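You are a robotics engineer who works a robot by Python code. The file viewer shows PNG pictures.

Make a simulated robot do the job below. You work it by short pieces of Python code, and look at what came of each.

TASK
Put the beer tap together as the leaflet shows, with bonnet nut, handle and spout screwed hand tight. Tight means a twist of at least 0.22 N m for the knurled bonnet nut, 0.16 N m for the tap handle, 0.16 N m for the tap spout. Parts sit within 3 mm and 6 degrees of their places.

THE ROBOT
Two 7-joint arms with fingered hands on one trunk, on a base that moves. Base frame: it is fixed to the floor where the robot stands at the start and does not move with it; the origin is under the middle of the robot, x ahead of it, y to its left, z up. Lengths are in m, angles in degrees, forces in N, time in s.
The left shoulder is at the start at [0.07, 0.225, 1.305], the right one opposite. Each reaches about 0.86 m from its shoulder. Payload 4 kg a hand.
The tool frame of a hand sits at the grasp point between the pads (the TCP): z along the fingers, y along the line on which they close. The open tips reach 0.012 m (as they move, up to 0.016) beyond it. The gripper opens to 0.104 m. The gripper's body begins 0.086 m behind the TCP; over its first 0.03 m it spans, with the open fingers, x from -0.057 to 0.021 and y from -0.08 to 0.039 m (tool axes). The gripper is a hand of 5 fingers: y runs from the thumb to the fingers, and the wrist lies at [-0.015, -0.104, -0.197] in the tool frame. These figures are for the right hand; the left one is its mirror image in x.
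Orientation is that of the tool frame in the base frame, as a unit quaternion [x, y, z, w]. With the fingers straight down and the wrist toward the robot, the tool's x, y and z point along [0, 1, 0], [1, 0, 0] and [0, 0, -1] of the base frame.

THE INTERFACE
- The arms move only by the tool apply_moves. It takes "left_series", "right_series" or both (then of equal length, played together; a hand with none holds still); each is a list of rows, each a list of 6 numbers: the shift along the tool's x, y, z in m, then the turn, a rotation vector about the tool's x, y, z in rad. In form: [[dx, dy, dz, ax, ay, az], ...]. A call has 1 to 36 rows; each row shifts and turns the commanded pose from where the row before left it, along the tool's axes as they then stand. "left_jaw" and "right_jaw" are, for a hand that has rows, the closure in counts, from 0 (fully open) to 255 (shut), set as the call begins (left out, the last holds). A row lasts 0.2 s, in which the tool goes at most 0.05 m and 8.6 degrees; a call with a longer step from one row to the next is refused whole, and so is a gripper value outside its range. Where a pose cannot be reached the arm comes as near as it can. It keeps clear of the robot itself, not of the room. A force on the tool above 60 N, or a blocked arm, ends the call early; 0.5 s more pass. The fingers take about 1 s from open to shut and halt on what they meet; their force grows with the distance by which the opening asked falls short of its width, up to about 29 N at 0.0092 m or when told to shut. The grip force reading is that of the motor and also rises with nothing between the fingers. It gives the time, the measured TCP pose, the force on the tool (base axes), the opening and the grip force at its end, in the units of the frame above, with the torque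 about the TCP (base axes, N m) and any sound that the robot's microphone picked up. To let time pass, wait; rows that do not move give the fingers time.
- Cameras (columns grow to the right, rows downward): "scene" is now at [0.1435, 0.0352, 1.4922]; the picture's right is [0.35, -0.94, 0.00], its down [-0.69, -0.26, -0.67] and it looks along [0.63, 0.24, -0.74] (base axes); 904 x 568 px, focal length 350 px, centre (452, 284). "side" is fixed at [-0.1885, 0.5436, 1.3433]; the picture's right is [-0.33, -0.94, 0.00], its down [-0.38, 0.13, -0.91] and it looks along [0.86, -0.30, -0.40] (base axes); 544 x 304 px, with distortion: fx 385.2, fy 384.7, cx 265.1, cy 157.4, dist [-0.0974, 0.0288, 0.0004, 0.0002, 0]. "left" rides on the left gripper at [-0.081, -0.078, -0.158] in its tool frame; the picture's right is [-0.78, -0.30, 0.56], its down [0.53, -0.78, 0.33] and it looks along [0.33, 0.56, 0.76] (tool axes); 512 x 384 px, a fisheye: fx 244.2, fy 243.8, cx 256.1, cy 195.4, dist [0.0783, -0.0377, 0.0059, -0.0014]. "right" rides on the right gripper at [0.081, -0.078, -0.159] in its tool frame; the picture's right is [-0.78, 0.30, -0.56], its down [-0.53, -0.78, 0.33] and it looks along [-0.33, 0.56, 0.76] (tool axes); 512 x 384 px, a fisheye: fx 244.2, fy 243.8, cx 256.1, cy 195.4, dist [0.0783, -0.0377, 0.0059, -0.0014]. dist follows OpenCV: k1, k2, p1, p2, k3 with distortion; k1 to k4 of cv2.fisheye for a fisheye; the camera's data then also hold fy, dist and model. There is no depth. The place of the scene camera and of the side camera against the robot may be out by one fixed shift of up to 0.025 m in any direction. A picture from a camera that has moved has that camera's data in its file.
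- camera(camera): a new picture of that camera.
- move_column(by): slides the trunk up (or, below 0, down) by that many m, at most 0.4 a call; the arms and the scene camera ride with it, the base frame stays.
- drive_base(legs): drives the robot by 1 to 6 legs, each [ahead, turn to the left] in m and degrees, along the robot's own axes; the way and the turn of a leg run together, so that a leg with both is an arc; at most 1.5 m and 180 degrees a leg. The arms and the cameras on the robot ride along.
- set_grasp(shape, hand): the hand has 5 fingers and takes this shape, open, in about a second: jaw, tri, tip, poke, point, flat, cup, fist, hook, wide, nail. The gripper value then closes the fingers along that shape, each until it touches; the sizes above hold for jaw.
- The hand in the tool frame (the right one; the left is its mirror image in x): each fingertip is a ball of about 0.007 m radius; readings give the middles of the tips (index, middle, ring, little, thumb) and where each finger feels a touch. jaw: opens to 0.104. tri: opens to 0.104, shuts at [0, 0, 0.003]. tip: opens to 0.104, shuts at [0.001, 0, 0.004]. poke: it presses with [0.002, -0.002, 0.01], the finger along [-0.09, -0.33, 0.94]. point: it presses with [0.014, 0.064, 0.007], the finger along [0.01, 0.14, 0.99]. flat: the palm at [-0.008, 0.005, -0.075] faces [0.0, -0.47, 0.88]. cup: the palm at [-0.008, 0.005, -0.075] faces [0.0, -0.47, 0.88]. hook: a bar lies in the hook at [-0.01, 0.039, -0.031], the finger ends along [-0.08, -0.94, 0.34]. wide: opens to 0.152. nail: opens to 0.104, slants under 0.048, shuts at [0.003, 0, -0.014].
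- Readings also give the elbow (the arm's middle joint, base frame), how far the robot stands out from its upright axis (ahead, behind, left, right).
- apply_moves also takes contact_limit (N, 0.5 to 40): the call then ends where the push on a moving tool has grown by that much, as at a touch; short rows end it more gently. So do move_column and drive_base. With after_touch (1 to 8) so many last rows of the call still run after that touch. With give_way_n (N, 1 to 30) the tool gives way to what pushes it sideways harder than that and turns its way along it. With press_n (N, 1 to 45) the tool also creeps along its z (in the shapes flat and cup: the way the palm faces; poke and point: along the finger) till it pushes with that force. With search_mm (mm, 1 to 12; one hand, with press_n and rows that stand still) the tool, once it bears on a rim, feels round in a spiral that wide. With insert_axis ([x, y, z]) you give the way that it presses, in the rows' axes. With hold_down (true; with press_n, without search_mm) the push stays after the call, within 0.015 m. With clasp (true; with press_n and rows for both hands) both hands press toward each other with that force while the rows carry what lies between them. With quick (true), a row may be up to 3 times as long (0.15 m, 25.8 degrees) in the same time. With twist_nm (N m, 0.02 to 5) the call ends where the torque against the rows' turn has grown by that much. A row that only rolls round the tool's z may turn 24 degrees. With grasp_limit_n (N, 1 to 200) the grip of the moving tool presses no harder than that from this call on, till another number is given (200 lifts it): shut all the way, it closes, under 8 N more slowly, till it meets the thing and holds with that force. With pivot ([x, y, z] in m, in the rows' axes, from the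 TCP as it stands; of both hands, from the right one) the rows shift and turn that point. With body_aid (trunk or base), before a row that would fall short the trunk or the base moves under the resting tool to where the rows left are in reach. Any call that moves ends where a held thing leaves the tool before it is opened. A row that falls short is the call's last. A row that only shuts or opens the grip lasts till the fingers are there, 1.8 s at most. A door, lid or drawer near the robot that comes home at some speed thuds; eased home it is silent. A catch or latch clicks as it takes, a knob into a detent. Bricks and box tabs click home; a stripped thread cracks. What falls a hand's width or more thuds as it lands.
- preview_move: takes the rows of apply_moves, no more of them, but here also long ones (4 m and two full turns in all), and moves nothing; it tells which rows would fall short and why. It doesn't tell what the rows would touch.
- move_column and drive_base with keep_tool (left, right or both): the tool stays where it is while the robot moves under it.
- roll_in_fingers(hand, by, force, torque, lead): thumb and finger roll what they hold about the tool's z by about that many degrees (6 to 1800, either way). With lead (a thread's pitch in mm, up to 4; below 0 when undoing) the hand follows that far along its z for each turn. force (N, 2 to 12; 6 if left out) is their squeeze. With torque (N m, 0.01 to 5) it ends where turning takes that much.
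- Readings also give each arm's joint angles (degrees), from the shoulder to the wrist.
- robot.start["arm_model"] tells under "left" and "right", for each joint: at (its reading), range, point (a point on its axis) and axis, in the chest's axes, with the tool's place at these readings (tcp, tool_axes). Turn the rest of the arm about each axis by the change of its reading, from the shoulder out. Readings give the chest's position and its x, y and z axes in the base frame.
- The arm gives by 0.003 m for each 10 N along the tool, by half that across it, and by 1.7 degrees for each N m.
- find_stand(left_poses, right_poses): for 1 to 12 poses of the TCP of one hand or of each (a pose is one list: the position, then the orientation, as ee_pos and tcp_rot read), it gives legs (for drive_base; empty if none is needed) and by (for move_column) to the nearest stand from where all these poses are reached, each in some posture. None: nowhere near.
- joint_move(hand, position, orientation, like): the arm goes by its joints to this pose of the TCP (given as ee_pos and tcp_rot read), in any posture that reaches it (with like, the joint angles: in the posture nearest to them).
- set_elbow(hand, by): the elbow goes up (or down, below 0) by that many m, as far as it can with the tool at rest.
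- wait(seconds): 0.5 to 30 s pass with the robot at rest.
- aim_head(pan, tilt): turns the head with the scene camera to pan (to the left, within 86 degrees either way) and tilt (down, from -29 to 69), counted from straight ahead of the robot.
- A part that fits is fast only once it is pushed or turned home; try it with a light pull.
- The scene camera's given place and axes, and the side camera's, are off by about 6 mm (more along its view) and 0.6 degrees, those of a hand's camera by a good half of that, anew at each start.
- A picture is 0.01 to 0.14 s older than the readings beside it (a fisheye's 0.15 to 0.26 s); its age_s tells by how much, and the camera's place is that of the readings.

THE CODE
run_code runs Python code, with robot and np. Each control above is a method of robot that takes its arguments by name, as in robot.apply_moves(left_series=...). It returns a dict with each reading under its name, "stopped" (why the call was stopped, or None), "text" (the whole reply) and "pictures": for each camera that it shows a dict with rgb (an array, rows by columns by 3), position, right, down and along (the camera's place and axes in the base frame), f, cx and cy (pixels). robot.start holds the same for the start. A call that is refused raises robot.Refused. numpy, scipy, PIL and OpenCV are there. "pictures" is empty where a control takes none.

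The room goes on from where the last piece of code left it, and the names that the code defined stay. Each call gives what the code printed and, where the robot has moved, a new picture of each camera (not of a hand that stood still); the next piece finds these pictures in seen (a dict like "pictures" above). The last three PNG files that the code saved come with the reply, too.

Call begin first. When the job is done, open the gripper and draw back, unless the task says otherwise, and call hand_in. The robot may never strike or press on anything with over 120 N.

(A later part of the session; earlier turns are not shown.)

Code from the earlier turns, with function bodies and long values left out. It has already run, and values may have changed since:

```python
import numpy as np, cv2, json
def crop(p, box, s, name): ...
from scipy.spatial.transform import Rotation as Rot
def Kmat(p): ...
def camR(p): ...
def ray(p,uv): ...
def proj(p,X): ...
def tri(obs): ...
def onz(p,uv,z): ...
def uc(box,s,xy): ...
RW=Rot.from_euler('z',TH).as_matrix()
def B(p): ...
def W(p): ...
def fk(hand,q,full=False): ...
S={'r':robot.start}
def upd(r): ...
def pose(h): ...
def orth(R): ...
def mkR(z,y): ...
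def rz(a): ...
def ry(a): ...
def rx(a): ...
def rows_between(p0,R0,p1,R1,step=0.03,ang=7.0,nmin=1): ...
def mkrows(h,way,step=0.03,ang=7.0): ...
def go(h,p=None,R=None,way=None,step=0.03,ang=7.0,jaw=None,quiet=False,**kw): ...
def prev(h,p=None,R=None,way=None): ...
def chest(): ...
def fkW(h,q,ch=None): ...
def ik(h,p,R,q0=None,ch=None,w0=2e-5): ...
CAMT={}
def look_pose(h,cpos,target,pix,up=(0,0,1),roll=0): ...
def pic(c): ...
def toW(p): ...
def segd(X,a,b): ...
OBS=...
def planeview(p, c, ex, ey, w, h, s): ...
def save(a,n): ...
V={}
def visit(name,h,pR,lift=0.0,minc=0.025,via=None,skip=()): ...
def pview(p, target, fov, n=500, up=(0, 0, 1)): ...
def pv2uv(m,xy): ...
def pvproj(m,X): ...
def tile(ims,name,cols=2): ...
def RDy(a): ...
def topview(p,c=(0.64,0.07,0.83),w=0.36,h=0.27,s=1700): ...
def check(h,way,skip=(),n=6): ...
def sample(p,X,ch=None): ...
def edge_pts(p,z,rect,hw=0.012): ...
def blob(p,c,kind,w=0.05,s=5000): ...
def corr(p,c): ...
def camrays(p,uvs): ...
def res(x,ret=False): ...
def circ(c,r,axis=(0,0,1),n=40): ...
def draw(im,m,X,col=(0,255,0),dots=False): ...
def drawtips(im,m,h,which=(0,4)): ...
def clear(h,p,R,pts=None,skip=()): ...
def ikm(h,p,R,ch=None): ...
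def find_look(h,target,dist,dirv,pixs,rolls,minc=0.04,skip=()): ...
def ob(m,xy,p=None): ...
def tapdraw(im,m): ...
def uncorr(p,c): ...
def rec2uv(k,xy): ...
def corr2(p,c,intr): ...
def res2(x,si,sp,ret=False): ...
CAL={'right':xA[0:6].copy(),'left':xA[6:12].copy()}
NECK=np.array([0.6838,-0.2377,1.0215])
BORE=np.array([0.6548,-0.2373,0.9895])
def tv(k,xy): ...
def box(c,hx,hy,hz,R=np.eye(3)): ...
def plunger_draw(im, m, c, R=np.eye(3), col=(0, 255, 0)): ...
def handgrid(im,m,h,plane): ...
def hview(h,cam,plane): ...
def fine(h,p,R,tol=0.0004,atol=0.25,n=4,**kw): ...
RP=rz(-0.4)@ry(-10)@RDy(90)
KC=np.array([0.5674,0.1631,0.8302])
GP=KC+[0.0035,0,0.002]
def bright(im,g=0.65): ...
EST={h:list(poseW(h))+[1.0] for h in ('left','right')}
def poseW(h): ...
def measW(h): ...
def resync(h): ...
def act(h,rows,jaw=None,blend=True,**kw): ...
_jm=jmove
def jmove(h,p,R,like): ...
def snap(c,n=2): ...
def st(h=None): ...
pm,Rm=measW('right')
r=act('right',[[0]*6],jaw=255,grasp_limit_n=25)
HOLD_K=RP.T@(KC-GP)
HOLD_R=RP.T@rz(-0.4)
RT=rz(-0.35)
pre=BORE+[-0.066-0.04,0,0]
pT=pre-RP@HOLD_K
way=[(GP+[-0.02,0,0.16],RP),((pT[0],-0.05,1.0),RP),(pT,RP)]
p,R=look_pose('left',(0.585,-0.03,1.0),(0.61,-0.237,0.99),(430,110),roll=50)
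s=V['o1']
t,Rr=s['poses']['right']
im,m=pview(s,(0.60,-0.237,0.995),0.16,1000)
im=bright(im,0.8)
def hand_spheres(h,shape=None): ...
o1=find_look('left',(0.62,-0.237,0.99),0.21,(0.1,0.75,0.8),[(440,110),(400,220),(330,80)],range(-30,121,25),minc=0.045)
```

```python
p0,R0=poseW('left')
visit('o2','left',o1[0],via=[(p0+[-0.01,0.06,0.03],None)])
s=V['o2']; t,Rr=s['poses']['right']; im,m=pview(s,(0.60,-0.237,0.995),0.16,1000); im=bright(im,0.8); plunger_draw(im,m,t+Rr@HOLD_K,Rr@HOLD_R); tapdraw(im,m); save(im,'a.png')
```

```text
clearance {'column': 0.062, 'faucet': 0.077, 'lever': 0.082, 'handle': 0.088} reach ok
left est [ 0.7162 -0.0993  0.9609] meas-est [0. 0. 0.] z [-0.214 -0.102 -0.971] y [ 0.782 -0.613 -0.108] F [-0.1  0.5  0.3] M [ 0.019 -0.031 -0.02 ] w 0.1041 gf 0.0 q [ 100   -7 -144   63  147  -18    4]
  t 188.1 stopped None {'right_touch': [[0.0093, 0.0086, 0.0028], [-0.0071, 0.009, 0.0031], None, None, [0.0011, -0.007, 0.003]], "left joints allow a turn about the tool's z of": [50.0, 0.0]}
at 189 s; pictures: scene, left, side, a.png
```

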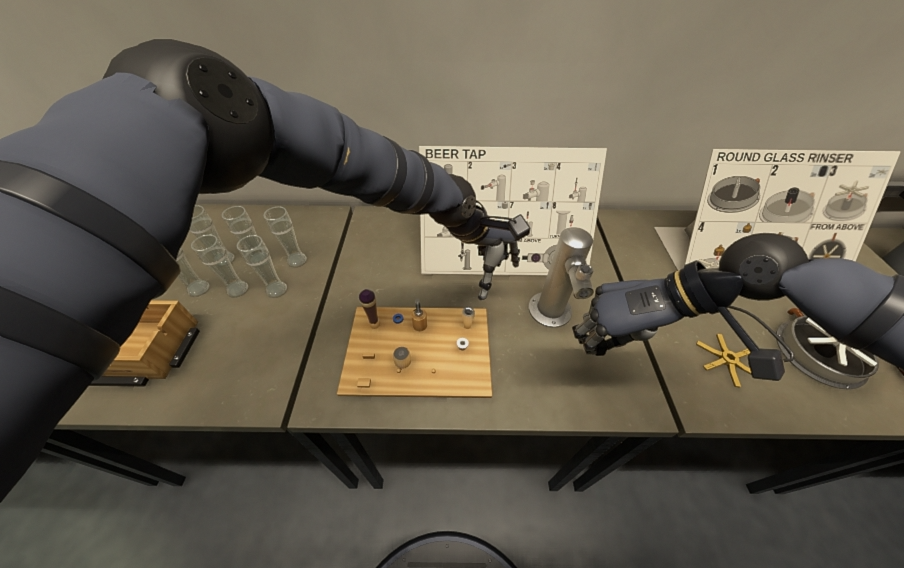

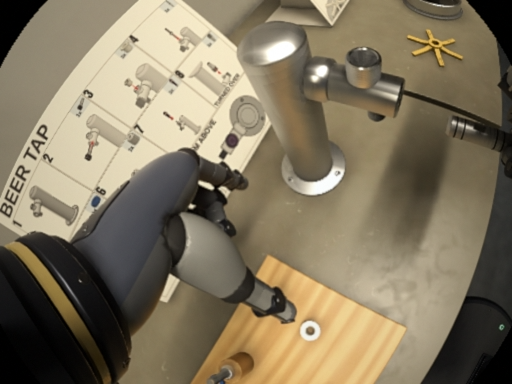

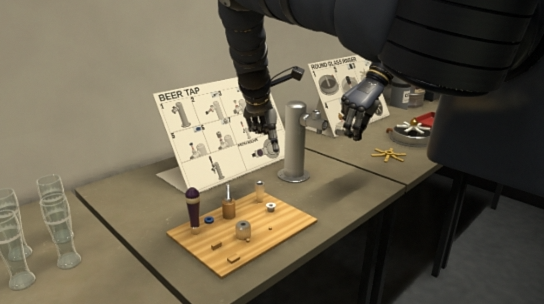

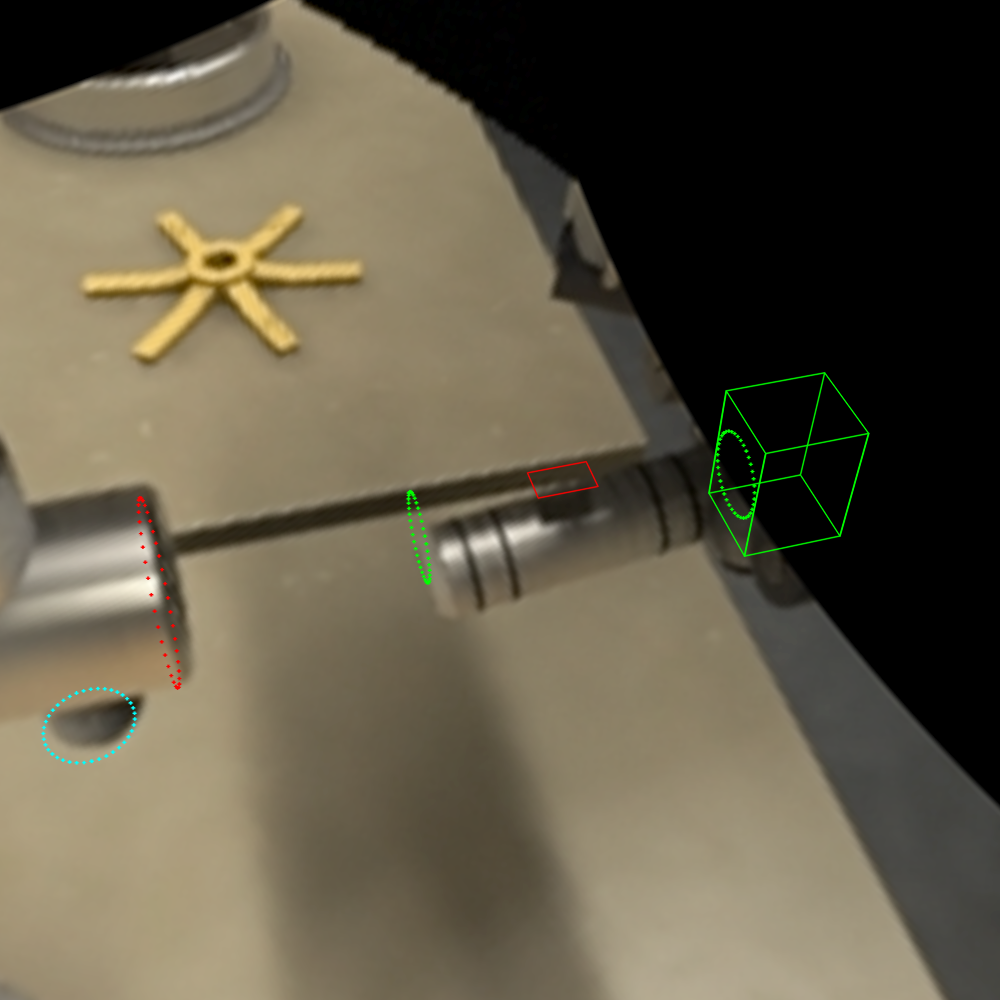

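```python
def reg(m,X,xy):
    # shift the camera so that the known point X falls on the picked place xy
    p=m[0]; o,d=ray(p,pv2uv(m,xy)); X=np.array(X); e=(X-o)-d*((X-o)@d); q=dict(p); q['position']=o+e; print('reg shift mm',(e*1000).round(1)); return q
C0=(0.60,-0.237,0.995)
ma=pview(V['o1'],C0,0.16,1000)[1]; mb=pview(V['o2'],C0,0.16,1000)[1]
qa=reg(ma,BORE,(162,532)); qb=reg(mb,BORE,(168,582))
A1,e1=tri([ob(ma,(447,572),qa),ob(mb,(468.5,564.5),qb)]); A2,e2=tri([ob(ma,(684,561),qa),ob(mb,(688.5,499),qb)])
print(A1,e1,A2,e2,np.linalg.norm(A1-A2)); ax=(A1-A2)/np.linalg.norm(A1-A2); print(ax,np.degrees(np.arcsin(ax)))
def Rax(ax,roll=0):
    y=np.cross([0,0,1],ax); y/=np.linalg.norm(y); return np.array([ax,y,np.cross(ax,y)]).T@rx(roll)
kc=(A1+A2)/2-ax*(0.009+0.0315); print(kc, poseW('right')[0]+poseW('right')[1]@HOLD_K)
ims=[]
for q in (qa,qb):
    im,m=pview(q,(0.59,-0.237,0.987),0.09,700); im=bright(im,0.8); plunger_draw(im,m,kc,Rax(ax)); ims.append(im)
tile(ims,'a.png')
```

```text
reg shift mm [-0.3 -0.1 -0.2]
reg shift mm [ 1.6  1.  -0.8]
[ 0.6078 -0.2333  0.9835] [0.1, 0.1] [ 0.5696 -0.2355  0.9856] [1.1, 1.1] 0.0383319738949837
[ 0.9969  0.0552 -0.0555] [85.509   3.1672 -3.1807]
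[ 0.5483 -0.2366  0.9868] [ 0.5495 -0.2372  0.9896]
at 189 s; pictures: a.png
```

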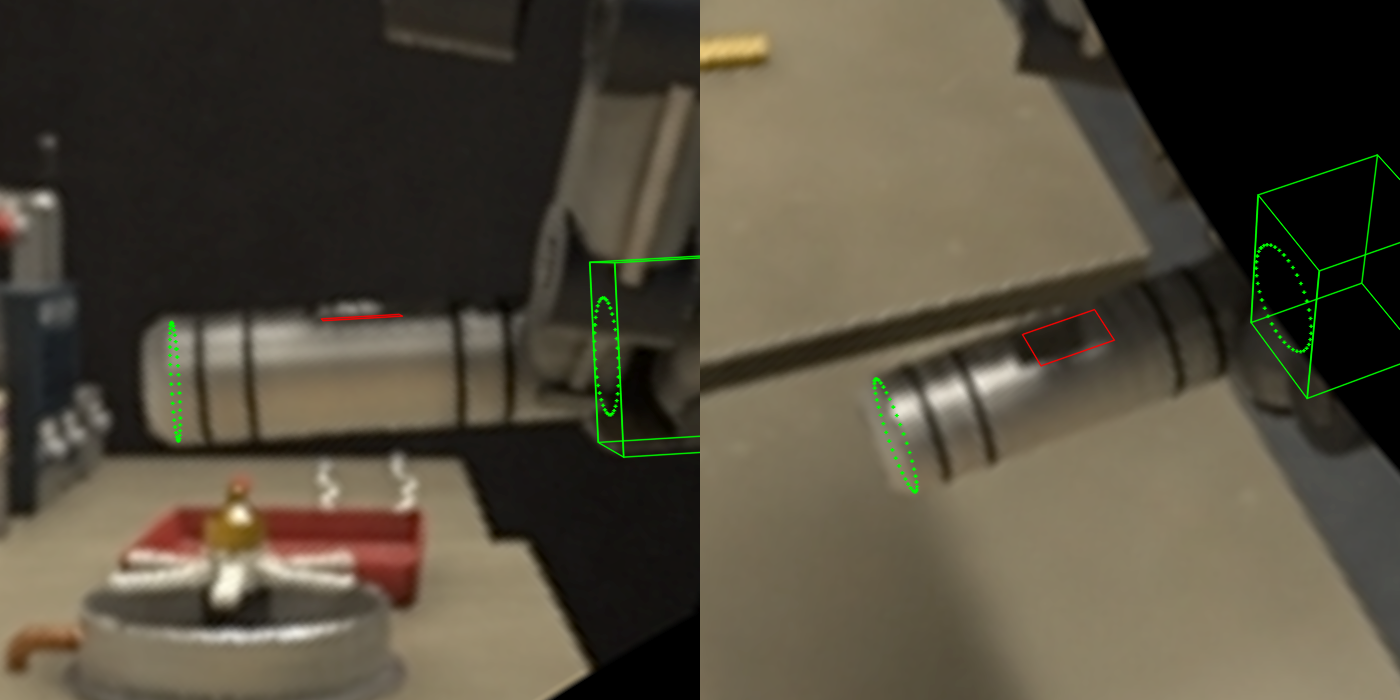

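```python
t,Rr=poseW('right'); HOLD_K=Rr.T@(kc-t); HOLD_R=Rr.T@Rax(ax)
def plunger_pose(gap,off=(0,0,0)):
    R=RT@HOLD_R.T; k=BORE+RT@np.array([-0.066-gap,0,0])+np.array(off); return k-R@HOLD_K,R
p,R=plunger_pose(0.010); print(p,R[:,2],clear('right',p,R))
go('right',p,R,step=0.006,ang=1.5,contact_limit=4)
upd(robot.wait(seconds=0.6))
def shot(cam='left',c=(0.635,-0.237,0.992),fov=0.1,n=700,g=0.8):
    s=snap(cam); im,m=pview(s,c,fov,n); return bright(im,g),m
im,mb=shot(); t,Rr=poseW('right'); plunger_draw(im,mb,t+Rr@HOLD_K,Rr@HOLD_R); tapdraw(im,mb)
SIDE=look_pose('left',(0.62,-0.035,1.0),(0.64,-0.237,0.99),(430,110),roll=50)
p0,R0=poseW('left')
visit('o3','left',SIDE,via=[(SIDE[0]+[-0.01,0.05,0.02],SIDE[1])])
im2,ma=shot(); plunger_draw(im2,ma,t+Rr@HOLD_K,Rr@HOLD_R); tapdraw(im2,ma)
tile([im2,im],'a.png')
```

```text
[ 0.5832 -0.2377  0.9945] [ 0.2308 -0.0125 -0.9729] {'faucet': 0.048, 'neck': 0.058, 'stub': 0.064, 'other': 0.102}
right est [ 0.5834 -0.2379  0.9941] meas-est [ 0.3 -0.3 -0.6] z [ 0.23  -0.011 -0.973] y [0.065 0.998 0.004] F [-0.9  0.6 -1.1] M [ 0.027  0.01  -0.01 ] w 0.0121 gf 24.5 q [ 50  68 -64 111  96 -52 -60]
  t 190.3 stopped None {'right_touch': [[0.0086, 0.0086, 0.0022], [-0.008, 0.0092, 0.0034], None, None, [0.0008, -0.0065, 0.003]], "right joints allow a turn about the tool's z of": [140.0, -160.0]}
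clearance {'column': 0.048, 'lever': 0.064, 'faucet': 0.072, 'handle': 0.077} reach ok
left est [ 0.7712 -0.1514  1.0373] meas-est [-0.3  0.5 -0.5] z [ 0.587 -0.72  -0.371] y [-0.087 -0.511  0.855] F [-0.1 -0.5  0.2] M [ 0.018 -0.008  0.   ] w 0.1041 gf 0.1 q [  73    6 -119   54   76   49   -7]
  t 194.3 stopped None {'right_touch': [[0.0101, 0.0084, 0.0031], [-0.0065, 0.0093, 0.0026], None, None, [0.0023, -0.0069, 0.0025]], "left joints allow a turn about the tool's z of": [160.0, -140.0]}
at 195 s; pictures: scene, right, left, side, a.png
```

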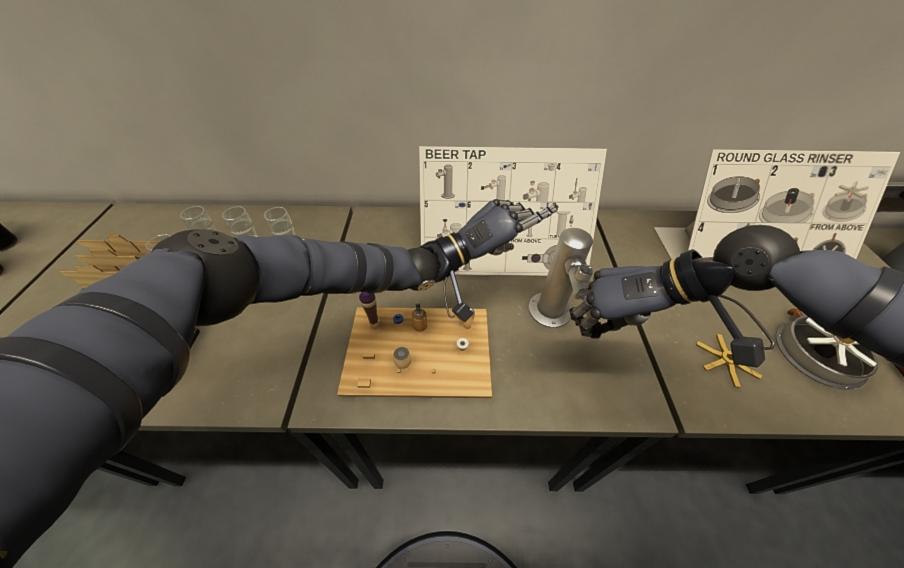

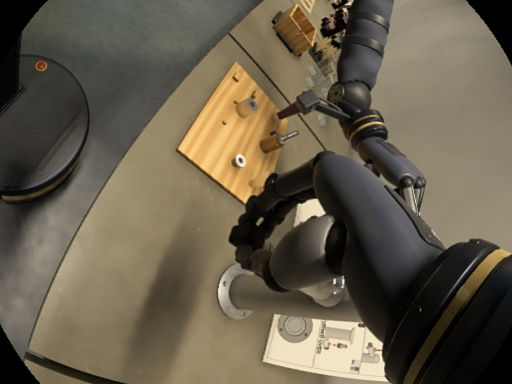

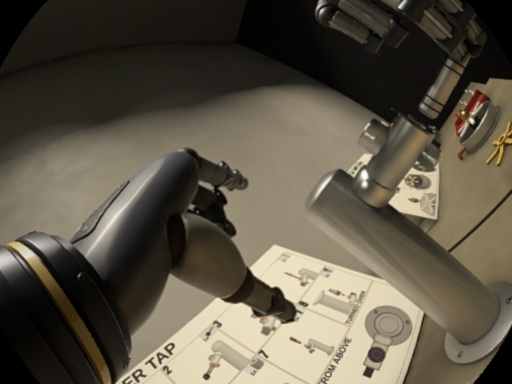

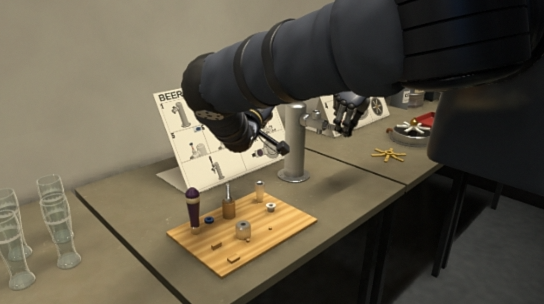

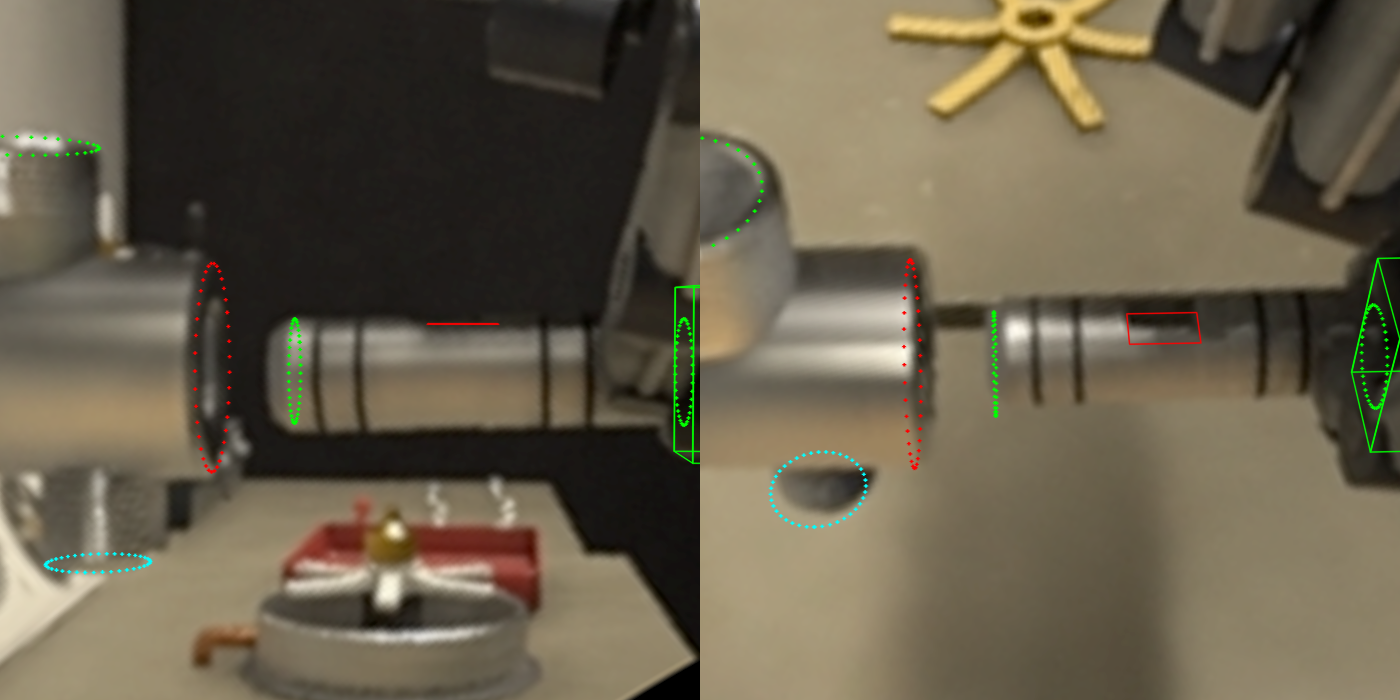

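```python
qa=reg(ma,BORE,(211,364)); qb=reg(mb,BORE,(222,354))
A1,e1=tri([ob(ma,(321,377),qa),ob(mb,(338,350.5),qb)]); A2,e2=tri([ob(ma,(586,371),qa),ob(mb,(603,343.5),qb)])
print(A1,e1,A2,e2,np.linalg.norm(A1-A2)); ax=(A1-A2)/np.linalg.norm(A1-A2); print(np.degrees(np.arcsin(ax)))
kc=(A1+A2)/2-ax*(0.009+0.0315)
t,Rr=poseW('right'); HOLD_K=Rr.T@(kc-t); HOLD_R=Rr.T@Rax(ax)
p,R=plunger_pose(0.004); go('right',p,R,step=0.003,ang=1)
def force(h,sec=0.6):
    r=upd(robot.wait(seconds=sec)); return W(r[h+'_mean force'])
F0=force('right'); print('F0',F0)
ims=[shot()[0]]
for gap in (-0.003,-0.008):
    p,R=plunger_pose(gap); r=go('right',p,R,step=0.002,contact_limit=5,quiet=True)
    print(gap,r['stopped'],(force('right')-F0).round(2),((measW('right')[0]-p)*1000).round(1))
    if r['stopped']: break
ims.append(shot()[0]); tile(ims,'a.png')
```

```text
reg shift mm [-0.3 -0.  -0.4]
reg shift mm [ 1.4  1.  -0.8]
[ 0.6385 -0.2391  0.9876] [0.5, 0.5] [ 0.6003 -0.2383  0.9888] [0.9, 0.9] 0.03827717916466477
[87.9072 -1.2301 -1.6929]
right est [ 0.5895 -0.237   0.9939] meas-est [ 0.9 -0.4 -0.9] z [ 0.258 -0.009 -0.966] y [0.05  0.999 0.004] F [-0.6  0.5 -0.6] M [-0.036  0.017  0.   ] w 0.0113 gf 25.1 q [ 50  68 -64 111  96 -51 -61]
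  t 195.6 stopped None {'right_touch': [[0.0075, 0.0093, 0.0022], [-0.0071, 0.0096, 0.0035], None, None, [0.0012, -0.0067, 0.0031]], "right joints allow a turn about the tool's z of": [140.0, -160.0]}
F0 [-0.0441 -0.0236 -1.16  ]
-0.003 None [0.06 0.3  0.38] [ 0.9 -0.  -0.9]
-0.008 None [ 0.37 -0.08  0.16] [ 0.8 -0.1  0.1]
at 200 s; pictures: scene, right, side, a.png
```

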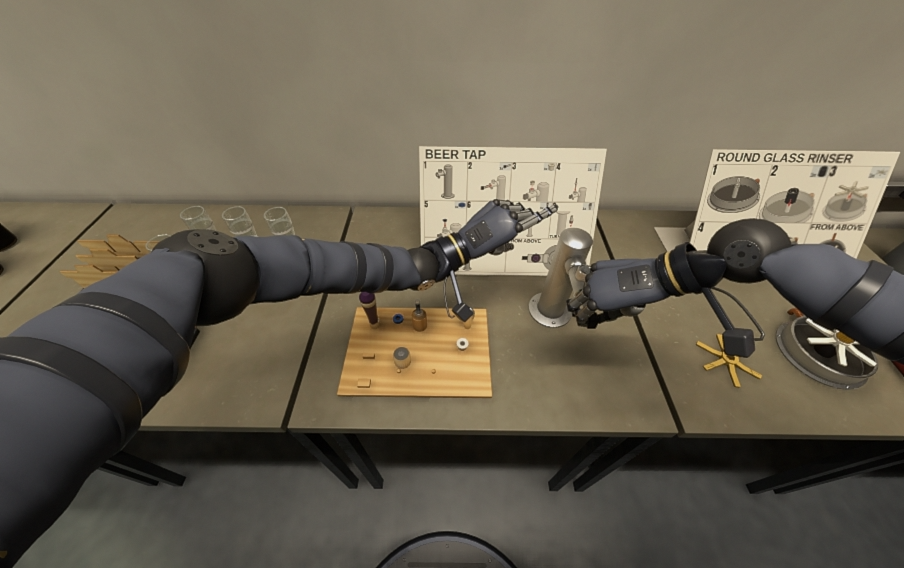

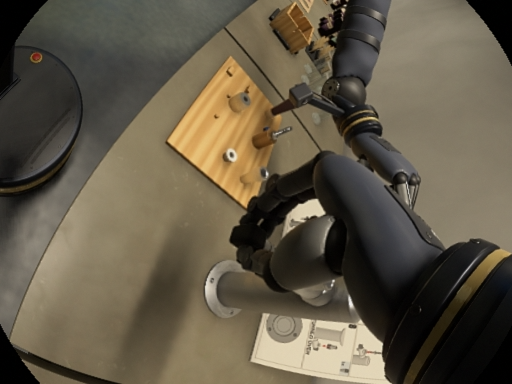

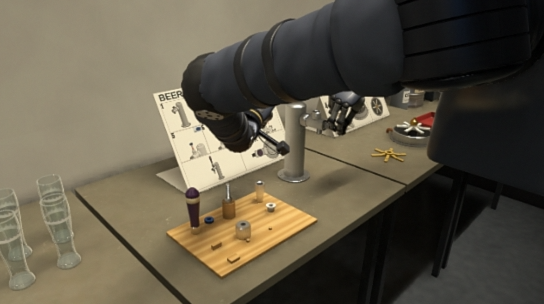

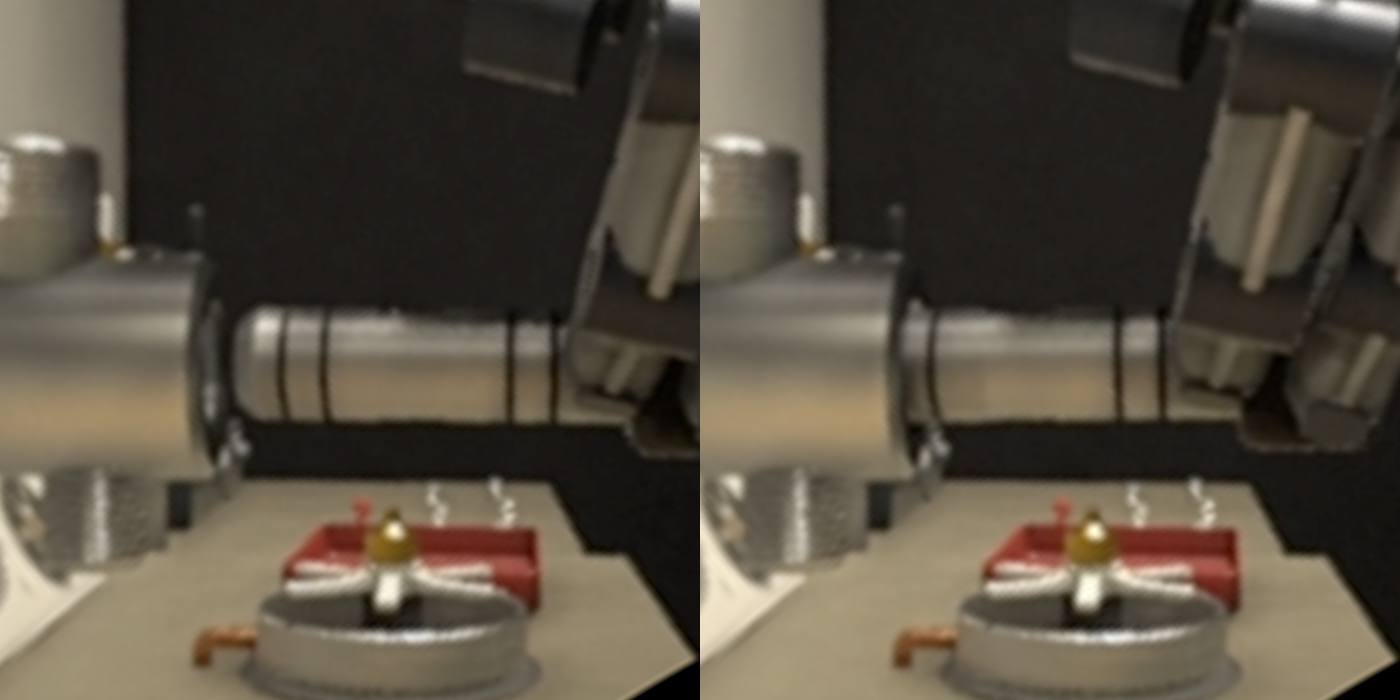

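```python
for gap in (-0.016,-0.024,-0.032,-0.040):
    p,R=plunger_pose(gap); r=go('right',p,R,step=0.002,contact_limit=6,quiet=True)
    print(gap,r['stopped'],(force('right')-F0).round(2),((measW('right')[0]-p)*1000).round(1),W(S['r']['right_moment']))
    if r['stopped']: break
st('right')
save(shot()[0],'a.png')
```

```text
-0.016 None [-0.22  0.37 -0.12] [-0.5  0.4 -0.6] [-0.0048  0.0133 -0.02  ]
-0.024 None [-0.04  0.13  0.18] [-0.  -0.6 -0.6] [0.0078 0.0405 0.02  ]
-0.032 None [-0.7   0.88 -1.05] [-1.  -0.3 -0.6] [-0.0242  0.0664  0.03  ]
-0.04 None [-1.62 -1.8  -1.42] [-0.2  0.6 -0.1] [-0.0145  0.0399  0.02  ]
right est [ 0.633  -0.237   0.9943] meas-est [-0.1  0.5 -0.1] z [ 0.259 -0.007 -0.966] y [0.049 0.999 0.006] F [-1.9 -1.7 -2.6] M [-0.015  0.04   0.02 ] w 0.0112 gf 24.8 q [ 53  61 -63 101  97 -55 -65]
  t 207.1 stopped None {'left_mean force': [-0.09, 0.08, -0.12], 'right_mean force': [-0.74, -2.36, -2.58], 'right_touch': [[0.0069, 0.0085, 0.0034], [-0.0101, 0.0094, 0.0026], None, None, [0.0001, -0.0068, 0.0029]]}
at 207 s; pictures: scene, right, side, a.png
```

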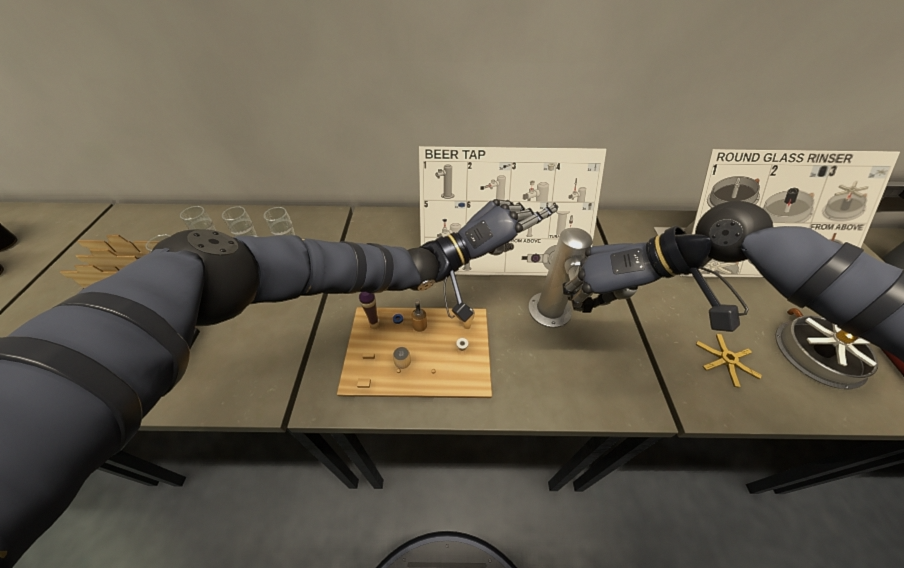

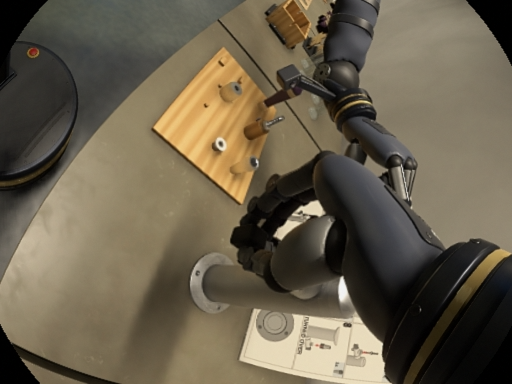

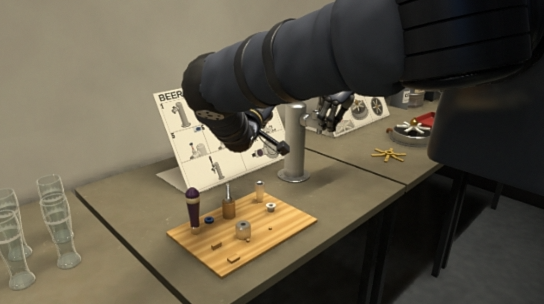

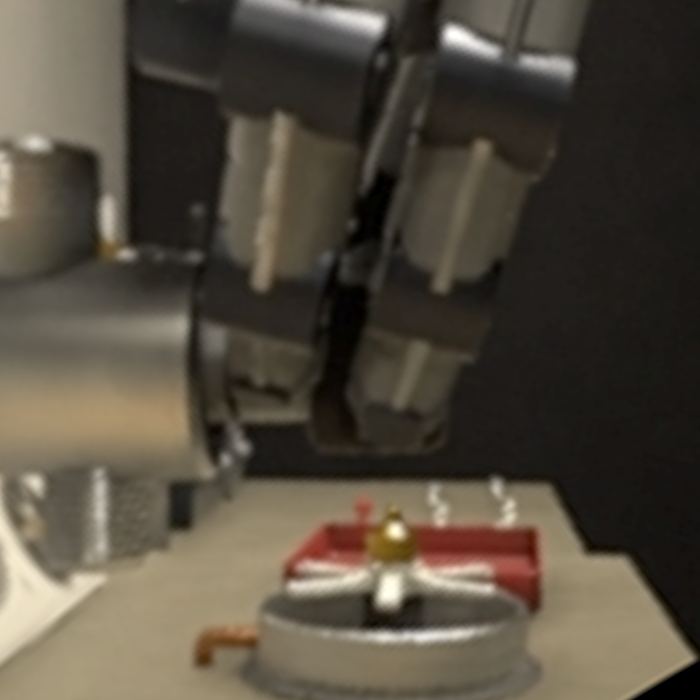

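```python
act('right',[[0]*6],jaw=165); st('right')
p,R=poseW('right')
go('right',p+[-0.03,0,0.01],R,step=0.008)
upd(robot.set_grasp(shape='tip',hand='right'))
act('right',[[0]*6],jaw=172)
upd(robot.wait(seconds=0.5))
im,m=shot(); 
kc=BORE+RT@np.array([-0.009-0.0155,0,0]); plunger_draw(im,m,kc,RT); tapdraw(im,m)
im2,m2=shot('right',kc,0.1,700,0.65); plunger_draw(im2,m2,kc,RT); tapdraw(im2,m2)
tile([im,im2],'a.png'); st('right')
```

```text
right est [ 0.633  -0.237   0.9943] meas-est [1.8 0.9 0.9] z [ 0.259 -0.007 -0.966] y [0.049 0.999 0.006] F [-1.   0.6 -0.4] M [-0.022 -0.001  0.01 ] w 0.0383 gf 0.0 q [ 53  61 -63 101  97 -55 -65]
  t 208.6 stopped None {'left_mean force': [0.12, 0.09, -0.11], 'right_mean force': [-0.13, -0.58, -0.88], "right joints allow a turn about the tool's z of": [150.0, -150.0]}
right est [ 0.603  -0.2371  1.0048] meas-est [-0.2 -0.5  1.9] z [ 0.26  -0.007 -0.965] y [0.048 0.999 0.005] F [-0.2 -0.4 -0.3] M [-0.022 -0.023  0.01 ] w 0.0383 gf 0.1 q [ 51  66 -62 109  96 -53 -62]
  t 209.9 stopped None {"right joints allow a turn about the tool's z of": [140.0, -160.0]}
right est [ 0.603  -0.2371  1.0048] meas-est [-0.1 -0.9  1.6] z [ 0.26  -0.007 -0.965] y [0.048 0.999 0.005] F [-0.5  0.4  0.2] M [-0.001  0.022  0.   ] w 0.0333 gf 0.1 q [ 51  66 -62 109  96 -53 -62]
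  t 213.4 stopped None {'left_mean force': [-0.2, 0.05, -0.1], 'right_mean force': [-0.03, -0.27, -0.28]}
at 213 s; pictures: scene, right, side, a.png
```

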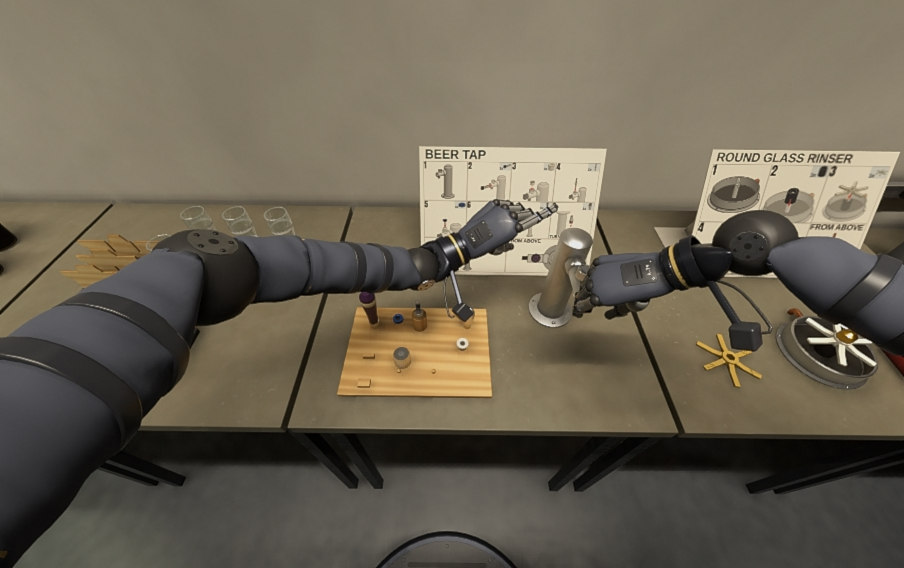

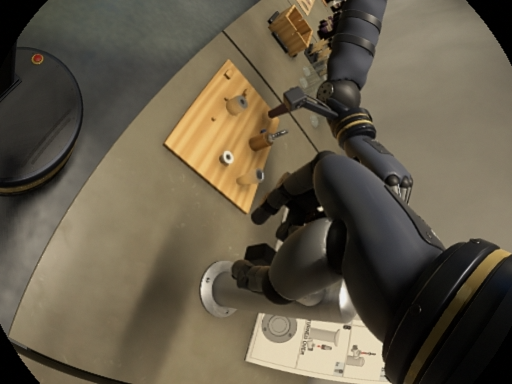

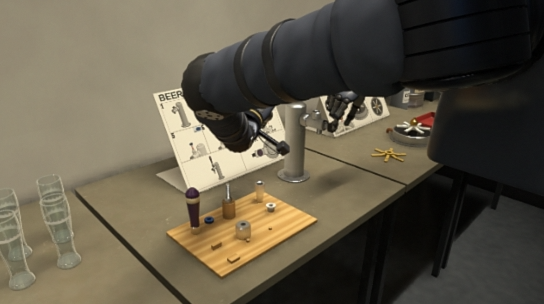

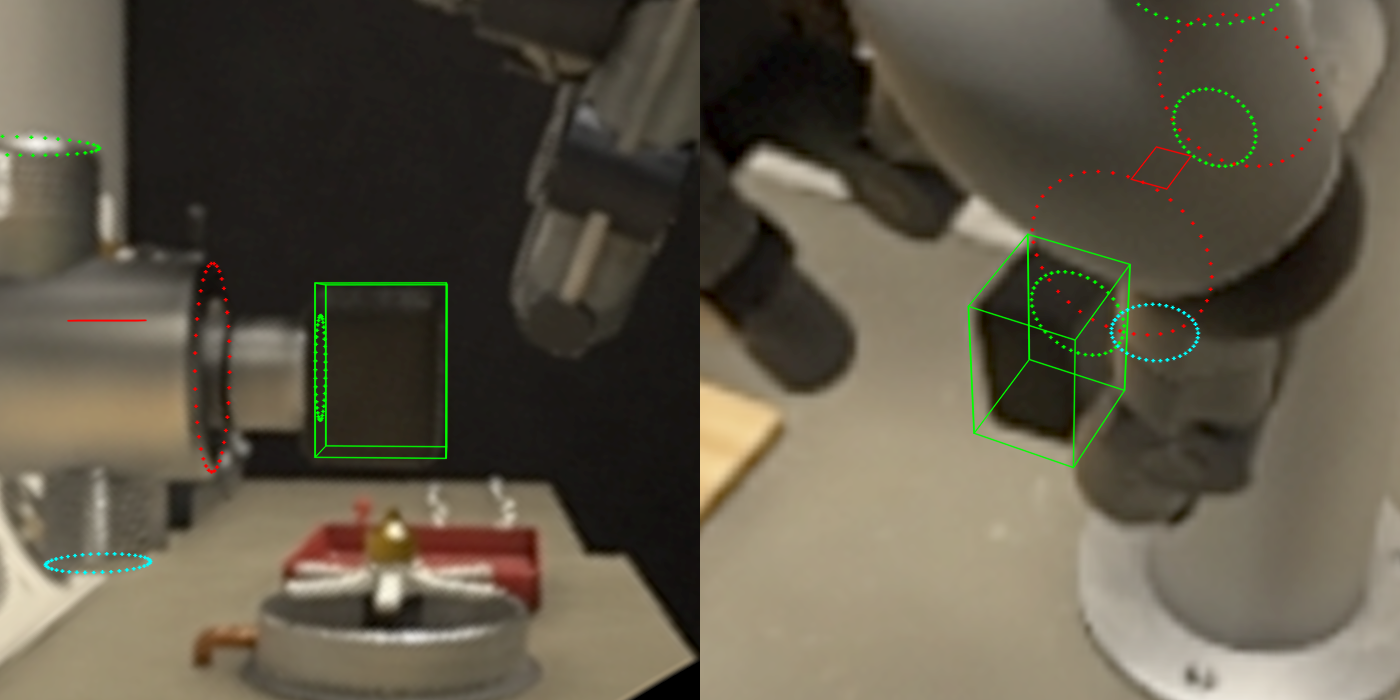

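```python
RK=RT@ry(-15)@RDy(90)
g=np.array([0.6282,-0.2372,0.9912])
go('right',g,RK,step=0.005,ang=2,contact_limit=4)
F0=force('right')
r=act('right',[[0]*6],jaw=255,grasp_limit_n=15); print((force('right')-F0).round(2)); st('right')
go('right',g+[0,0,0.0008],RK,quiet=True)
for du in (0.008,0.012,0.0145,0.017):
    p=g+RT@[du,0,0.0008]; r=go('right',p,RK,step=0.001,contact_limit=6,quiet=True)
    print(du,r['stopped'],(force('right')-F0).round(2),((measW('right')[0]-p)*1000).round(1),[v for k,v in r.items() if 'sound' in k or 'hear' in k])
    if r['stopped']: print(r['text']); break
im,m=shot(); save(im,'a.png')
```

```text
right est [ 0.6279 -0.2369  0.9908] meas-est [-1.   1.1 -1.1] z [ 0.258 -0.001 -0.966] y [0.007 1.    0.001] F [-0.2 -1.1 -0.2] M [0.034 0.05  0.   ] w 0.0332 gf 0.0 q [ 52  61 -62 102  98 -56 -67]
  t 215.2 stopped None {"right joints allow a turn about the tool's z of": [150.0, -150.0]}
[-0.25  0.36  0.01]
right est [ 0.6279 -0.2369  0.9908] meas-est [-1.   1.1 -0.8] z [ 0.258 -0.001 -0.966] y [0.007 1.    0.001] F [-0.6  0.9  0.3] M [-0.015  0.04  -0.03 ] w 0.0097 gf 14.7 q [ 52  62 -62 102  98 -56 -67]
  t 218.1 stopped None {'left_mean force': [-0.2, 0.35, 0.19], 'right_mean force': [-0.24, 0.55, 0.36], 'right_touch': [[0.0008, 0.0045, 0.0038], None, None, None, [-0.0004, -0.0102, 0.0037]]}
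0.008 None [-2.17  2.31 -0.31] [0.1 1.1 0.4] []
0.012 None [-1.86  2.81 -1.6 ] [-1.1  0.9 -0.7] []
0.0145 None [-3.6   2.36 -1.2 ] [-1.7  0.2 -0.5] []
0.017 None [-8.18  3.2  -1.64] [-3.3  0.9  0.1] []
at 226 s; pictures: scene, right, side, a.png
```

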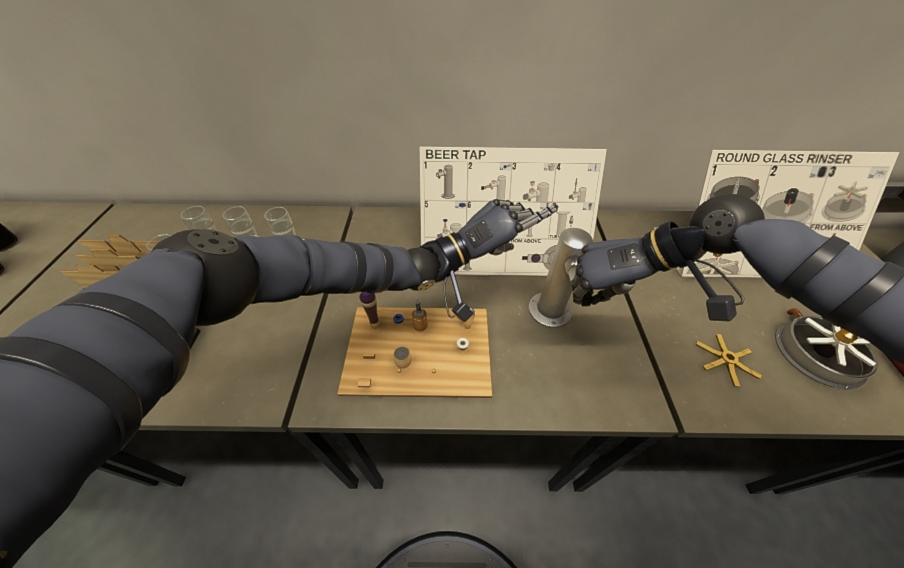

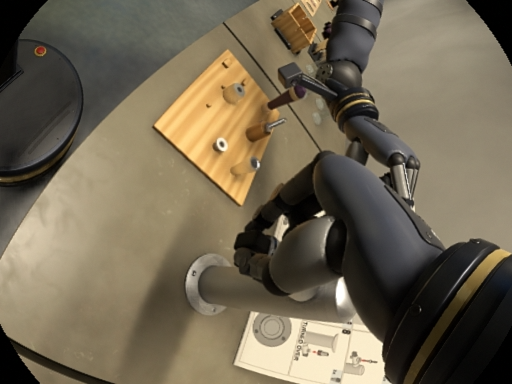

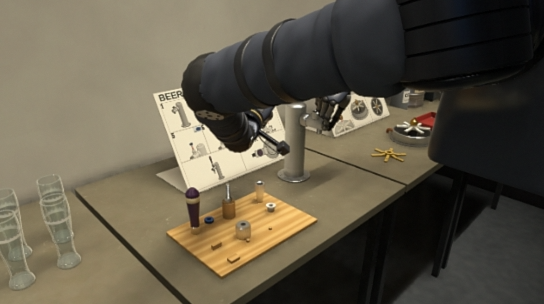

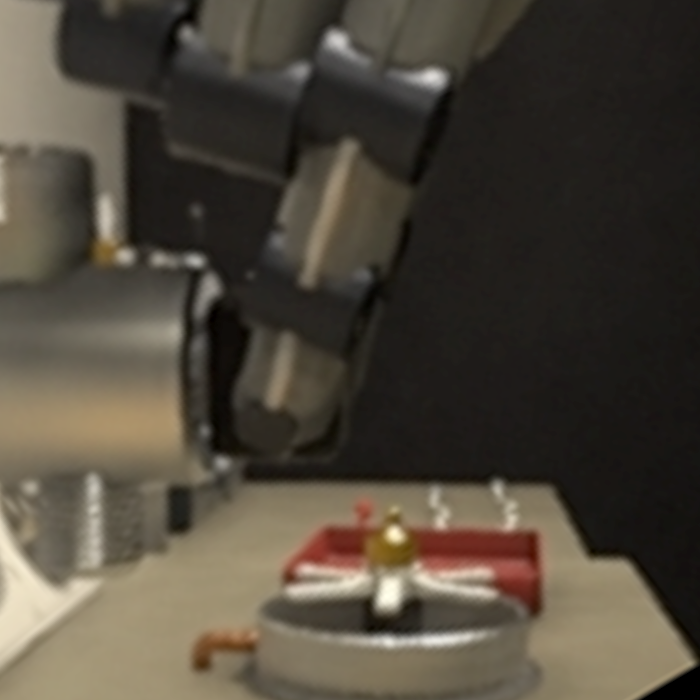

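```python
p=g+RT@[0.0185,0,0.0008]; r=go('right',p,RK,step=0.001,quiet=True); print((force('right')-F0).round(2),((measW('right')[0]-p)*1000).round(1))
p=g+RT@[0.014,0.0008,0.0003]; r=go('right',p,RK,step=0.002,quiet=True); print((force('right')-F0).round(2),((measW('right')[0]-p)*1000).round(1))
act('right',[[0]*6],jaw=150)
go('right',p+[-0.04,0,0.02],RK,step=0.008)
OBS['knob']=((0.643,-0.237,0.983),(0.643,-0.237,0.996),0.012)
upd(robot.wait(seconds=0.5)); im,m=shot(); kc=BORE+RT@np.array([-0.009-0.0005,0,0]); plunger_draw(im,m,kc,RT); tapdraw(im,m)
TOPV=look_pose('right',NECK+[0,0,0.125],NECK,(150,130),roll=-15,up=(1,0,0)); print(TOPV[0],TOPV[1][:,2])
p0,R0=poseW('right')
visit('n1','right',TOPV,via=[((0.57,-0.30,1.05),RDy(50)),(TOPV[0]+[-0.01,-0.01,0.04],TOPV[1])],minc=0.025)
im2,m2=pview(V['n1'],(0.67,-0.2375,0.997),0.09,700); im2=bright(im2,0.6); plunger_draw(im2,m2,kc,RT); tapdraw(im2,m2)
tile([im,im2],'a.png')
```

```text
[-11.37   2.97  -1.28] [-4.3  1.   0.1]
[-6.12  1.86 -0.39] [-0.7  0.1  0.4]
right est [ 0.603  -0.2365  1.0114] meas-est [ 2.8 -0.  -0.5] z [ 0.26  -0.002 -0.966] y [ 0.006  1.    -0.001] F [ 0.7  0.  -0.1] M [-0.001  0.022  0.01 ] w 0.0443 gf 0.0 q [ 52  65 -60 108  97 -56 -64]
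  t 233.0 stopped None {"right joints allow a turn about the tool's z of": [140.0, -160.0]}
[ 0.6291 -0.3347  0.9863] [-0.584   0.0338 -0.8111]
clearance {'knob': 0.031, 'faucet': 0.047, 'neck': 0.058, 'stub': 0.064} reach ok
right est [ 0.6306 -0.3359  0.9873] meas-est [ 1.  -0.8  0.6] z [-0.582  0.032 -0.812] y [ 0.764 -0.32  -0.56 ] F [-0.3 -0.3  0.7] M [-0.01   0.027  0.   ] w 0.0443 gf 0.0 q [ 63  51 -67  86  65 -96  48]
  t 238.1 stopped None {"right joints allow a turn about the tool's z of": [100.0, -110.0]}
at 239 s; pictures: scene, right, side, a.png
```

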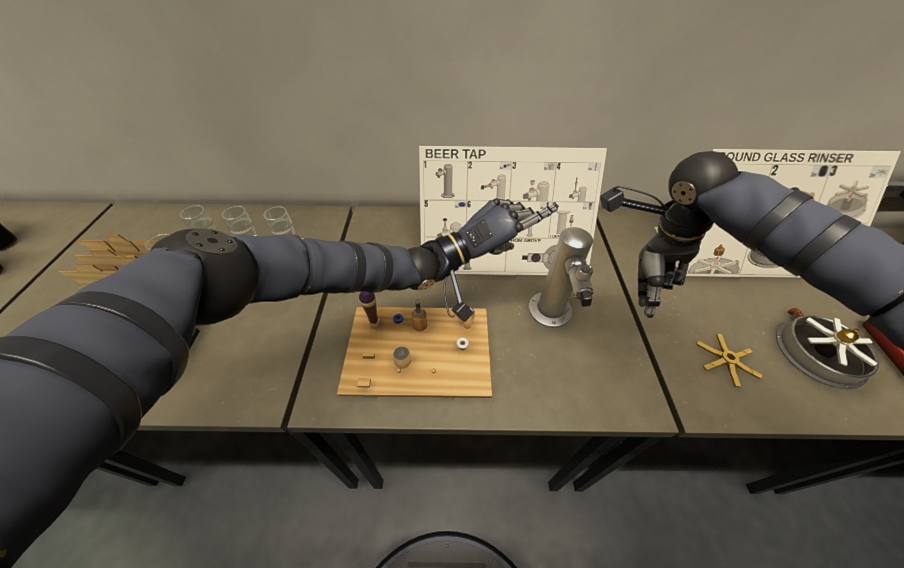

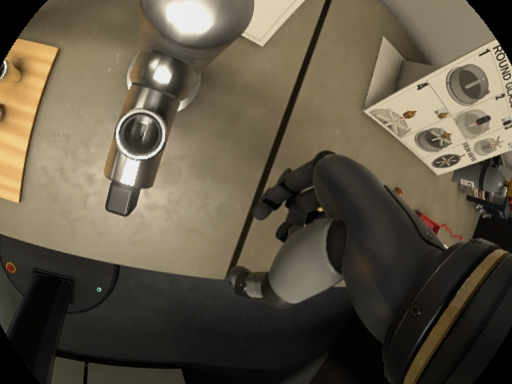

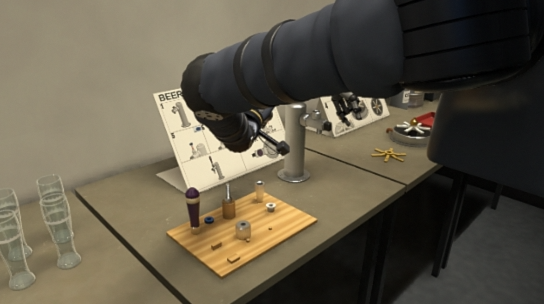

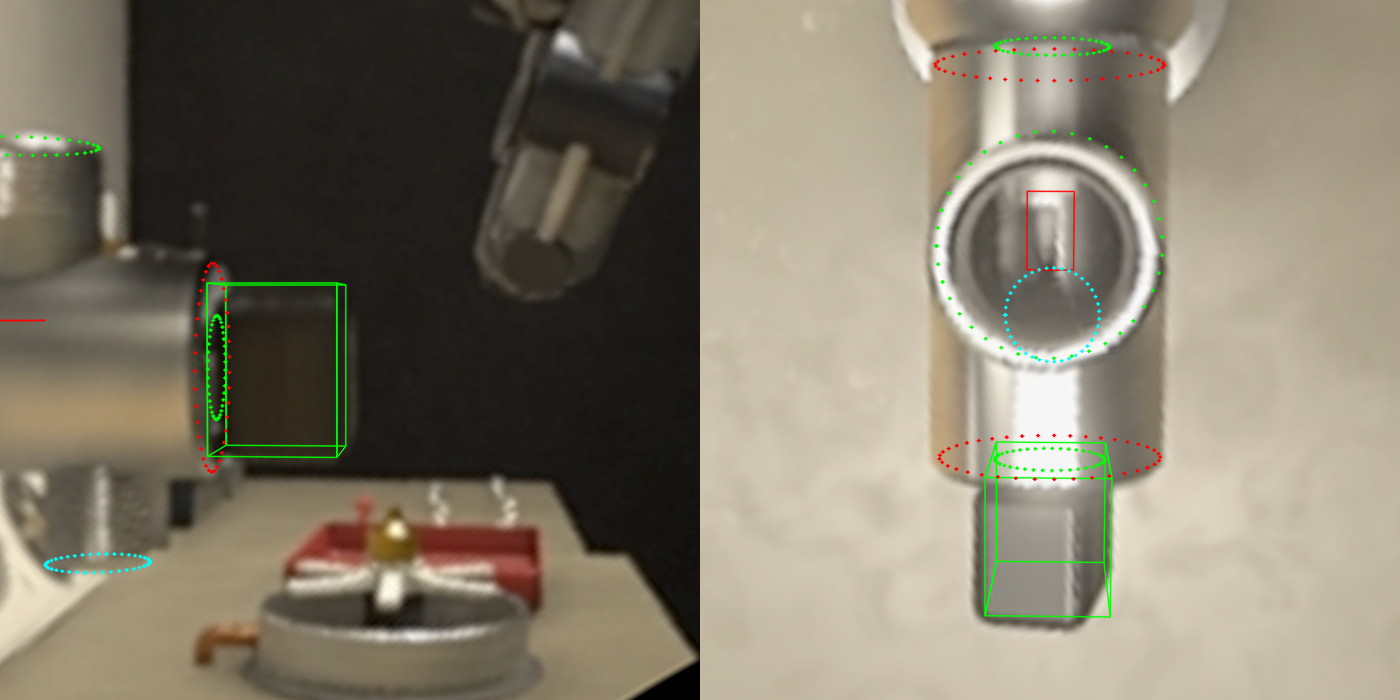

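```python
s=snap('right',4)
im,m=pview(s,(0.67,-0.2375,0.997),0.09,700)
q=reg(m,NECK,(345,256))
kc=BORE+RT@np.array([-0.009-0.001,0,-0.0005])
ims=[]
for roll in (None,-6,-12):
    im,m=pview(q,(0.663,-0.2375,0.997),0.07,520); im=bright(im,0.7)
    if roll is not None: plunger_draw(im,m,kc,RT@rx(roll))
    ims.append(im)
tile(ims,'a.png',3)
```

```text
reg shift mm [ 1.1 -0.4 -0. ]
at 239 s; pictures: a.png
```

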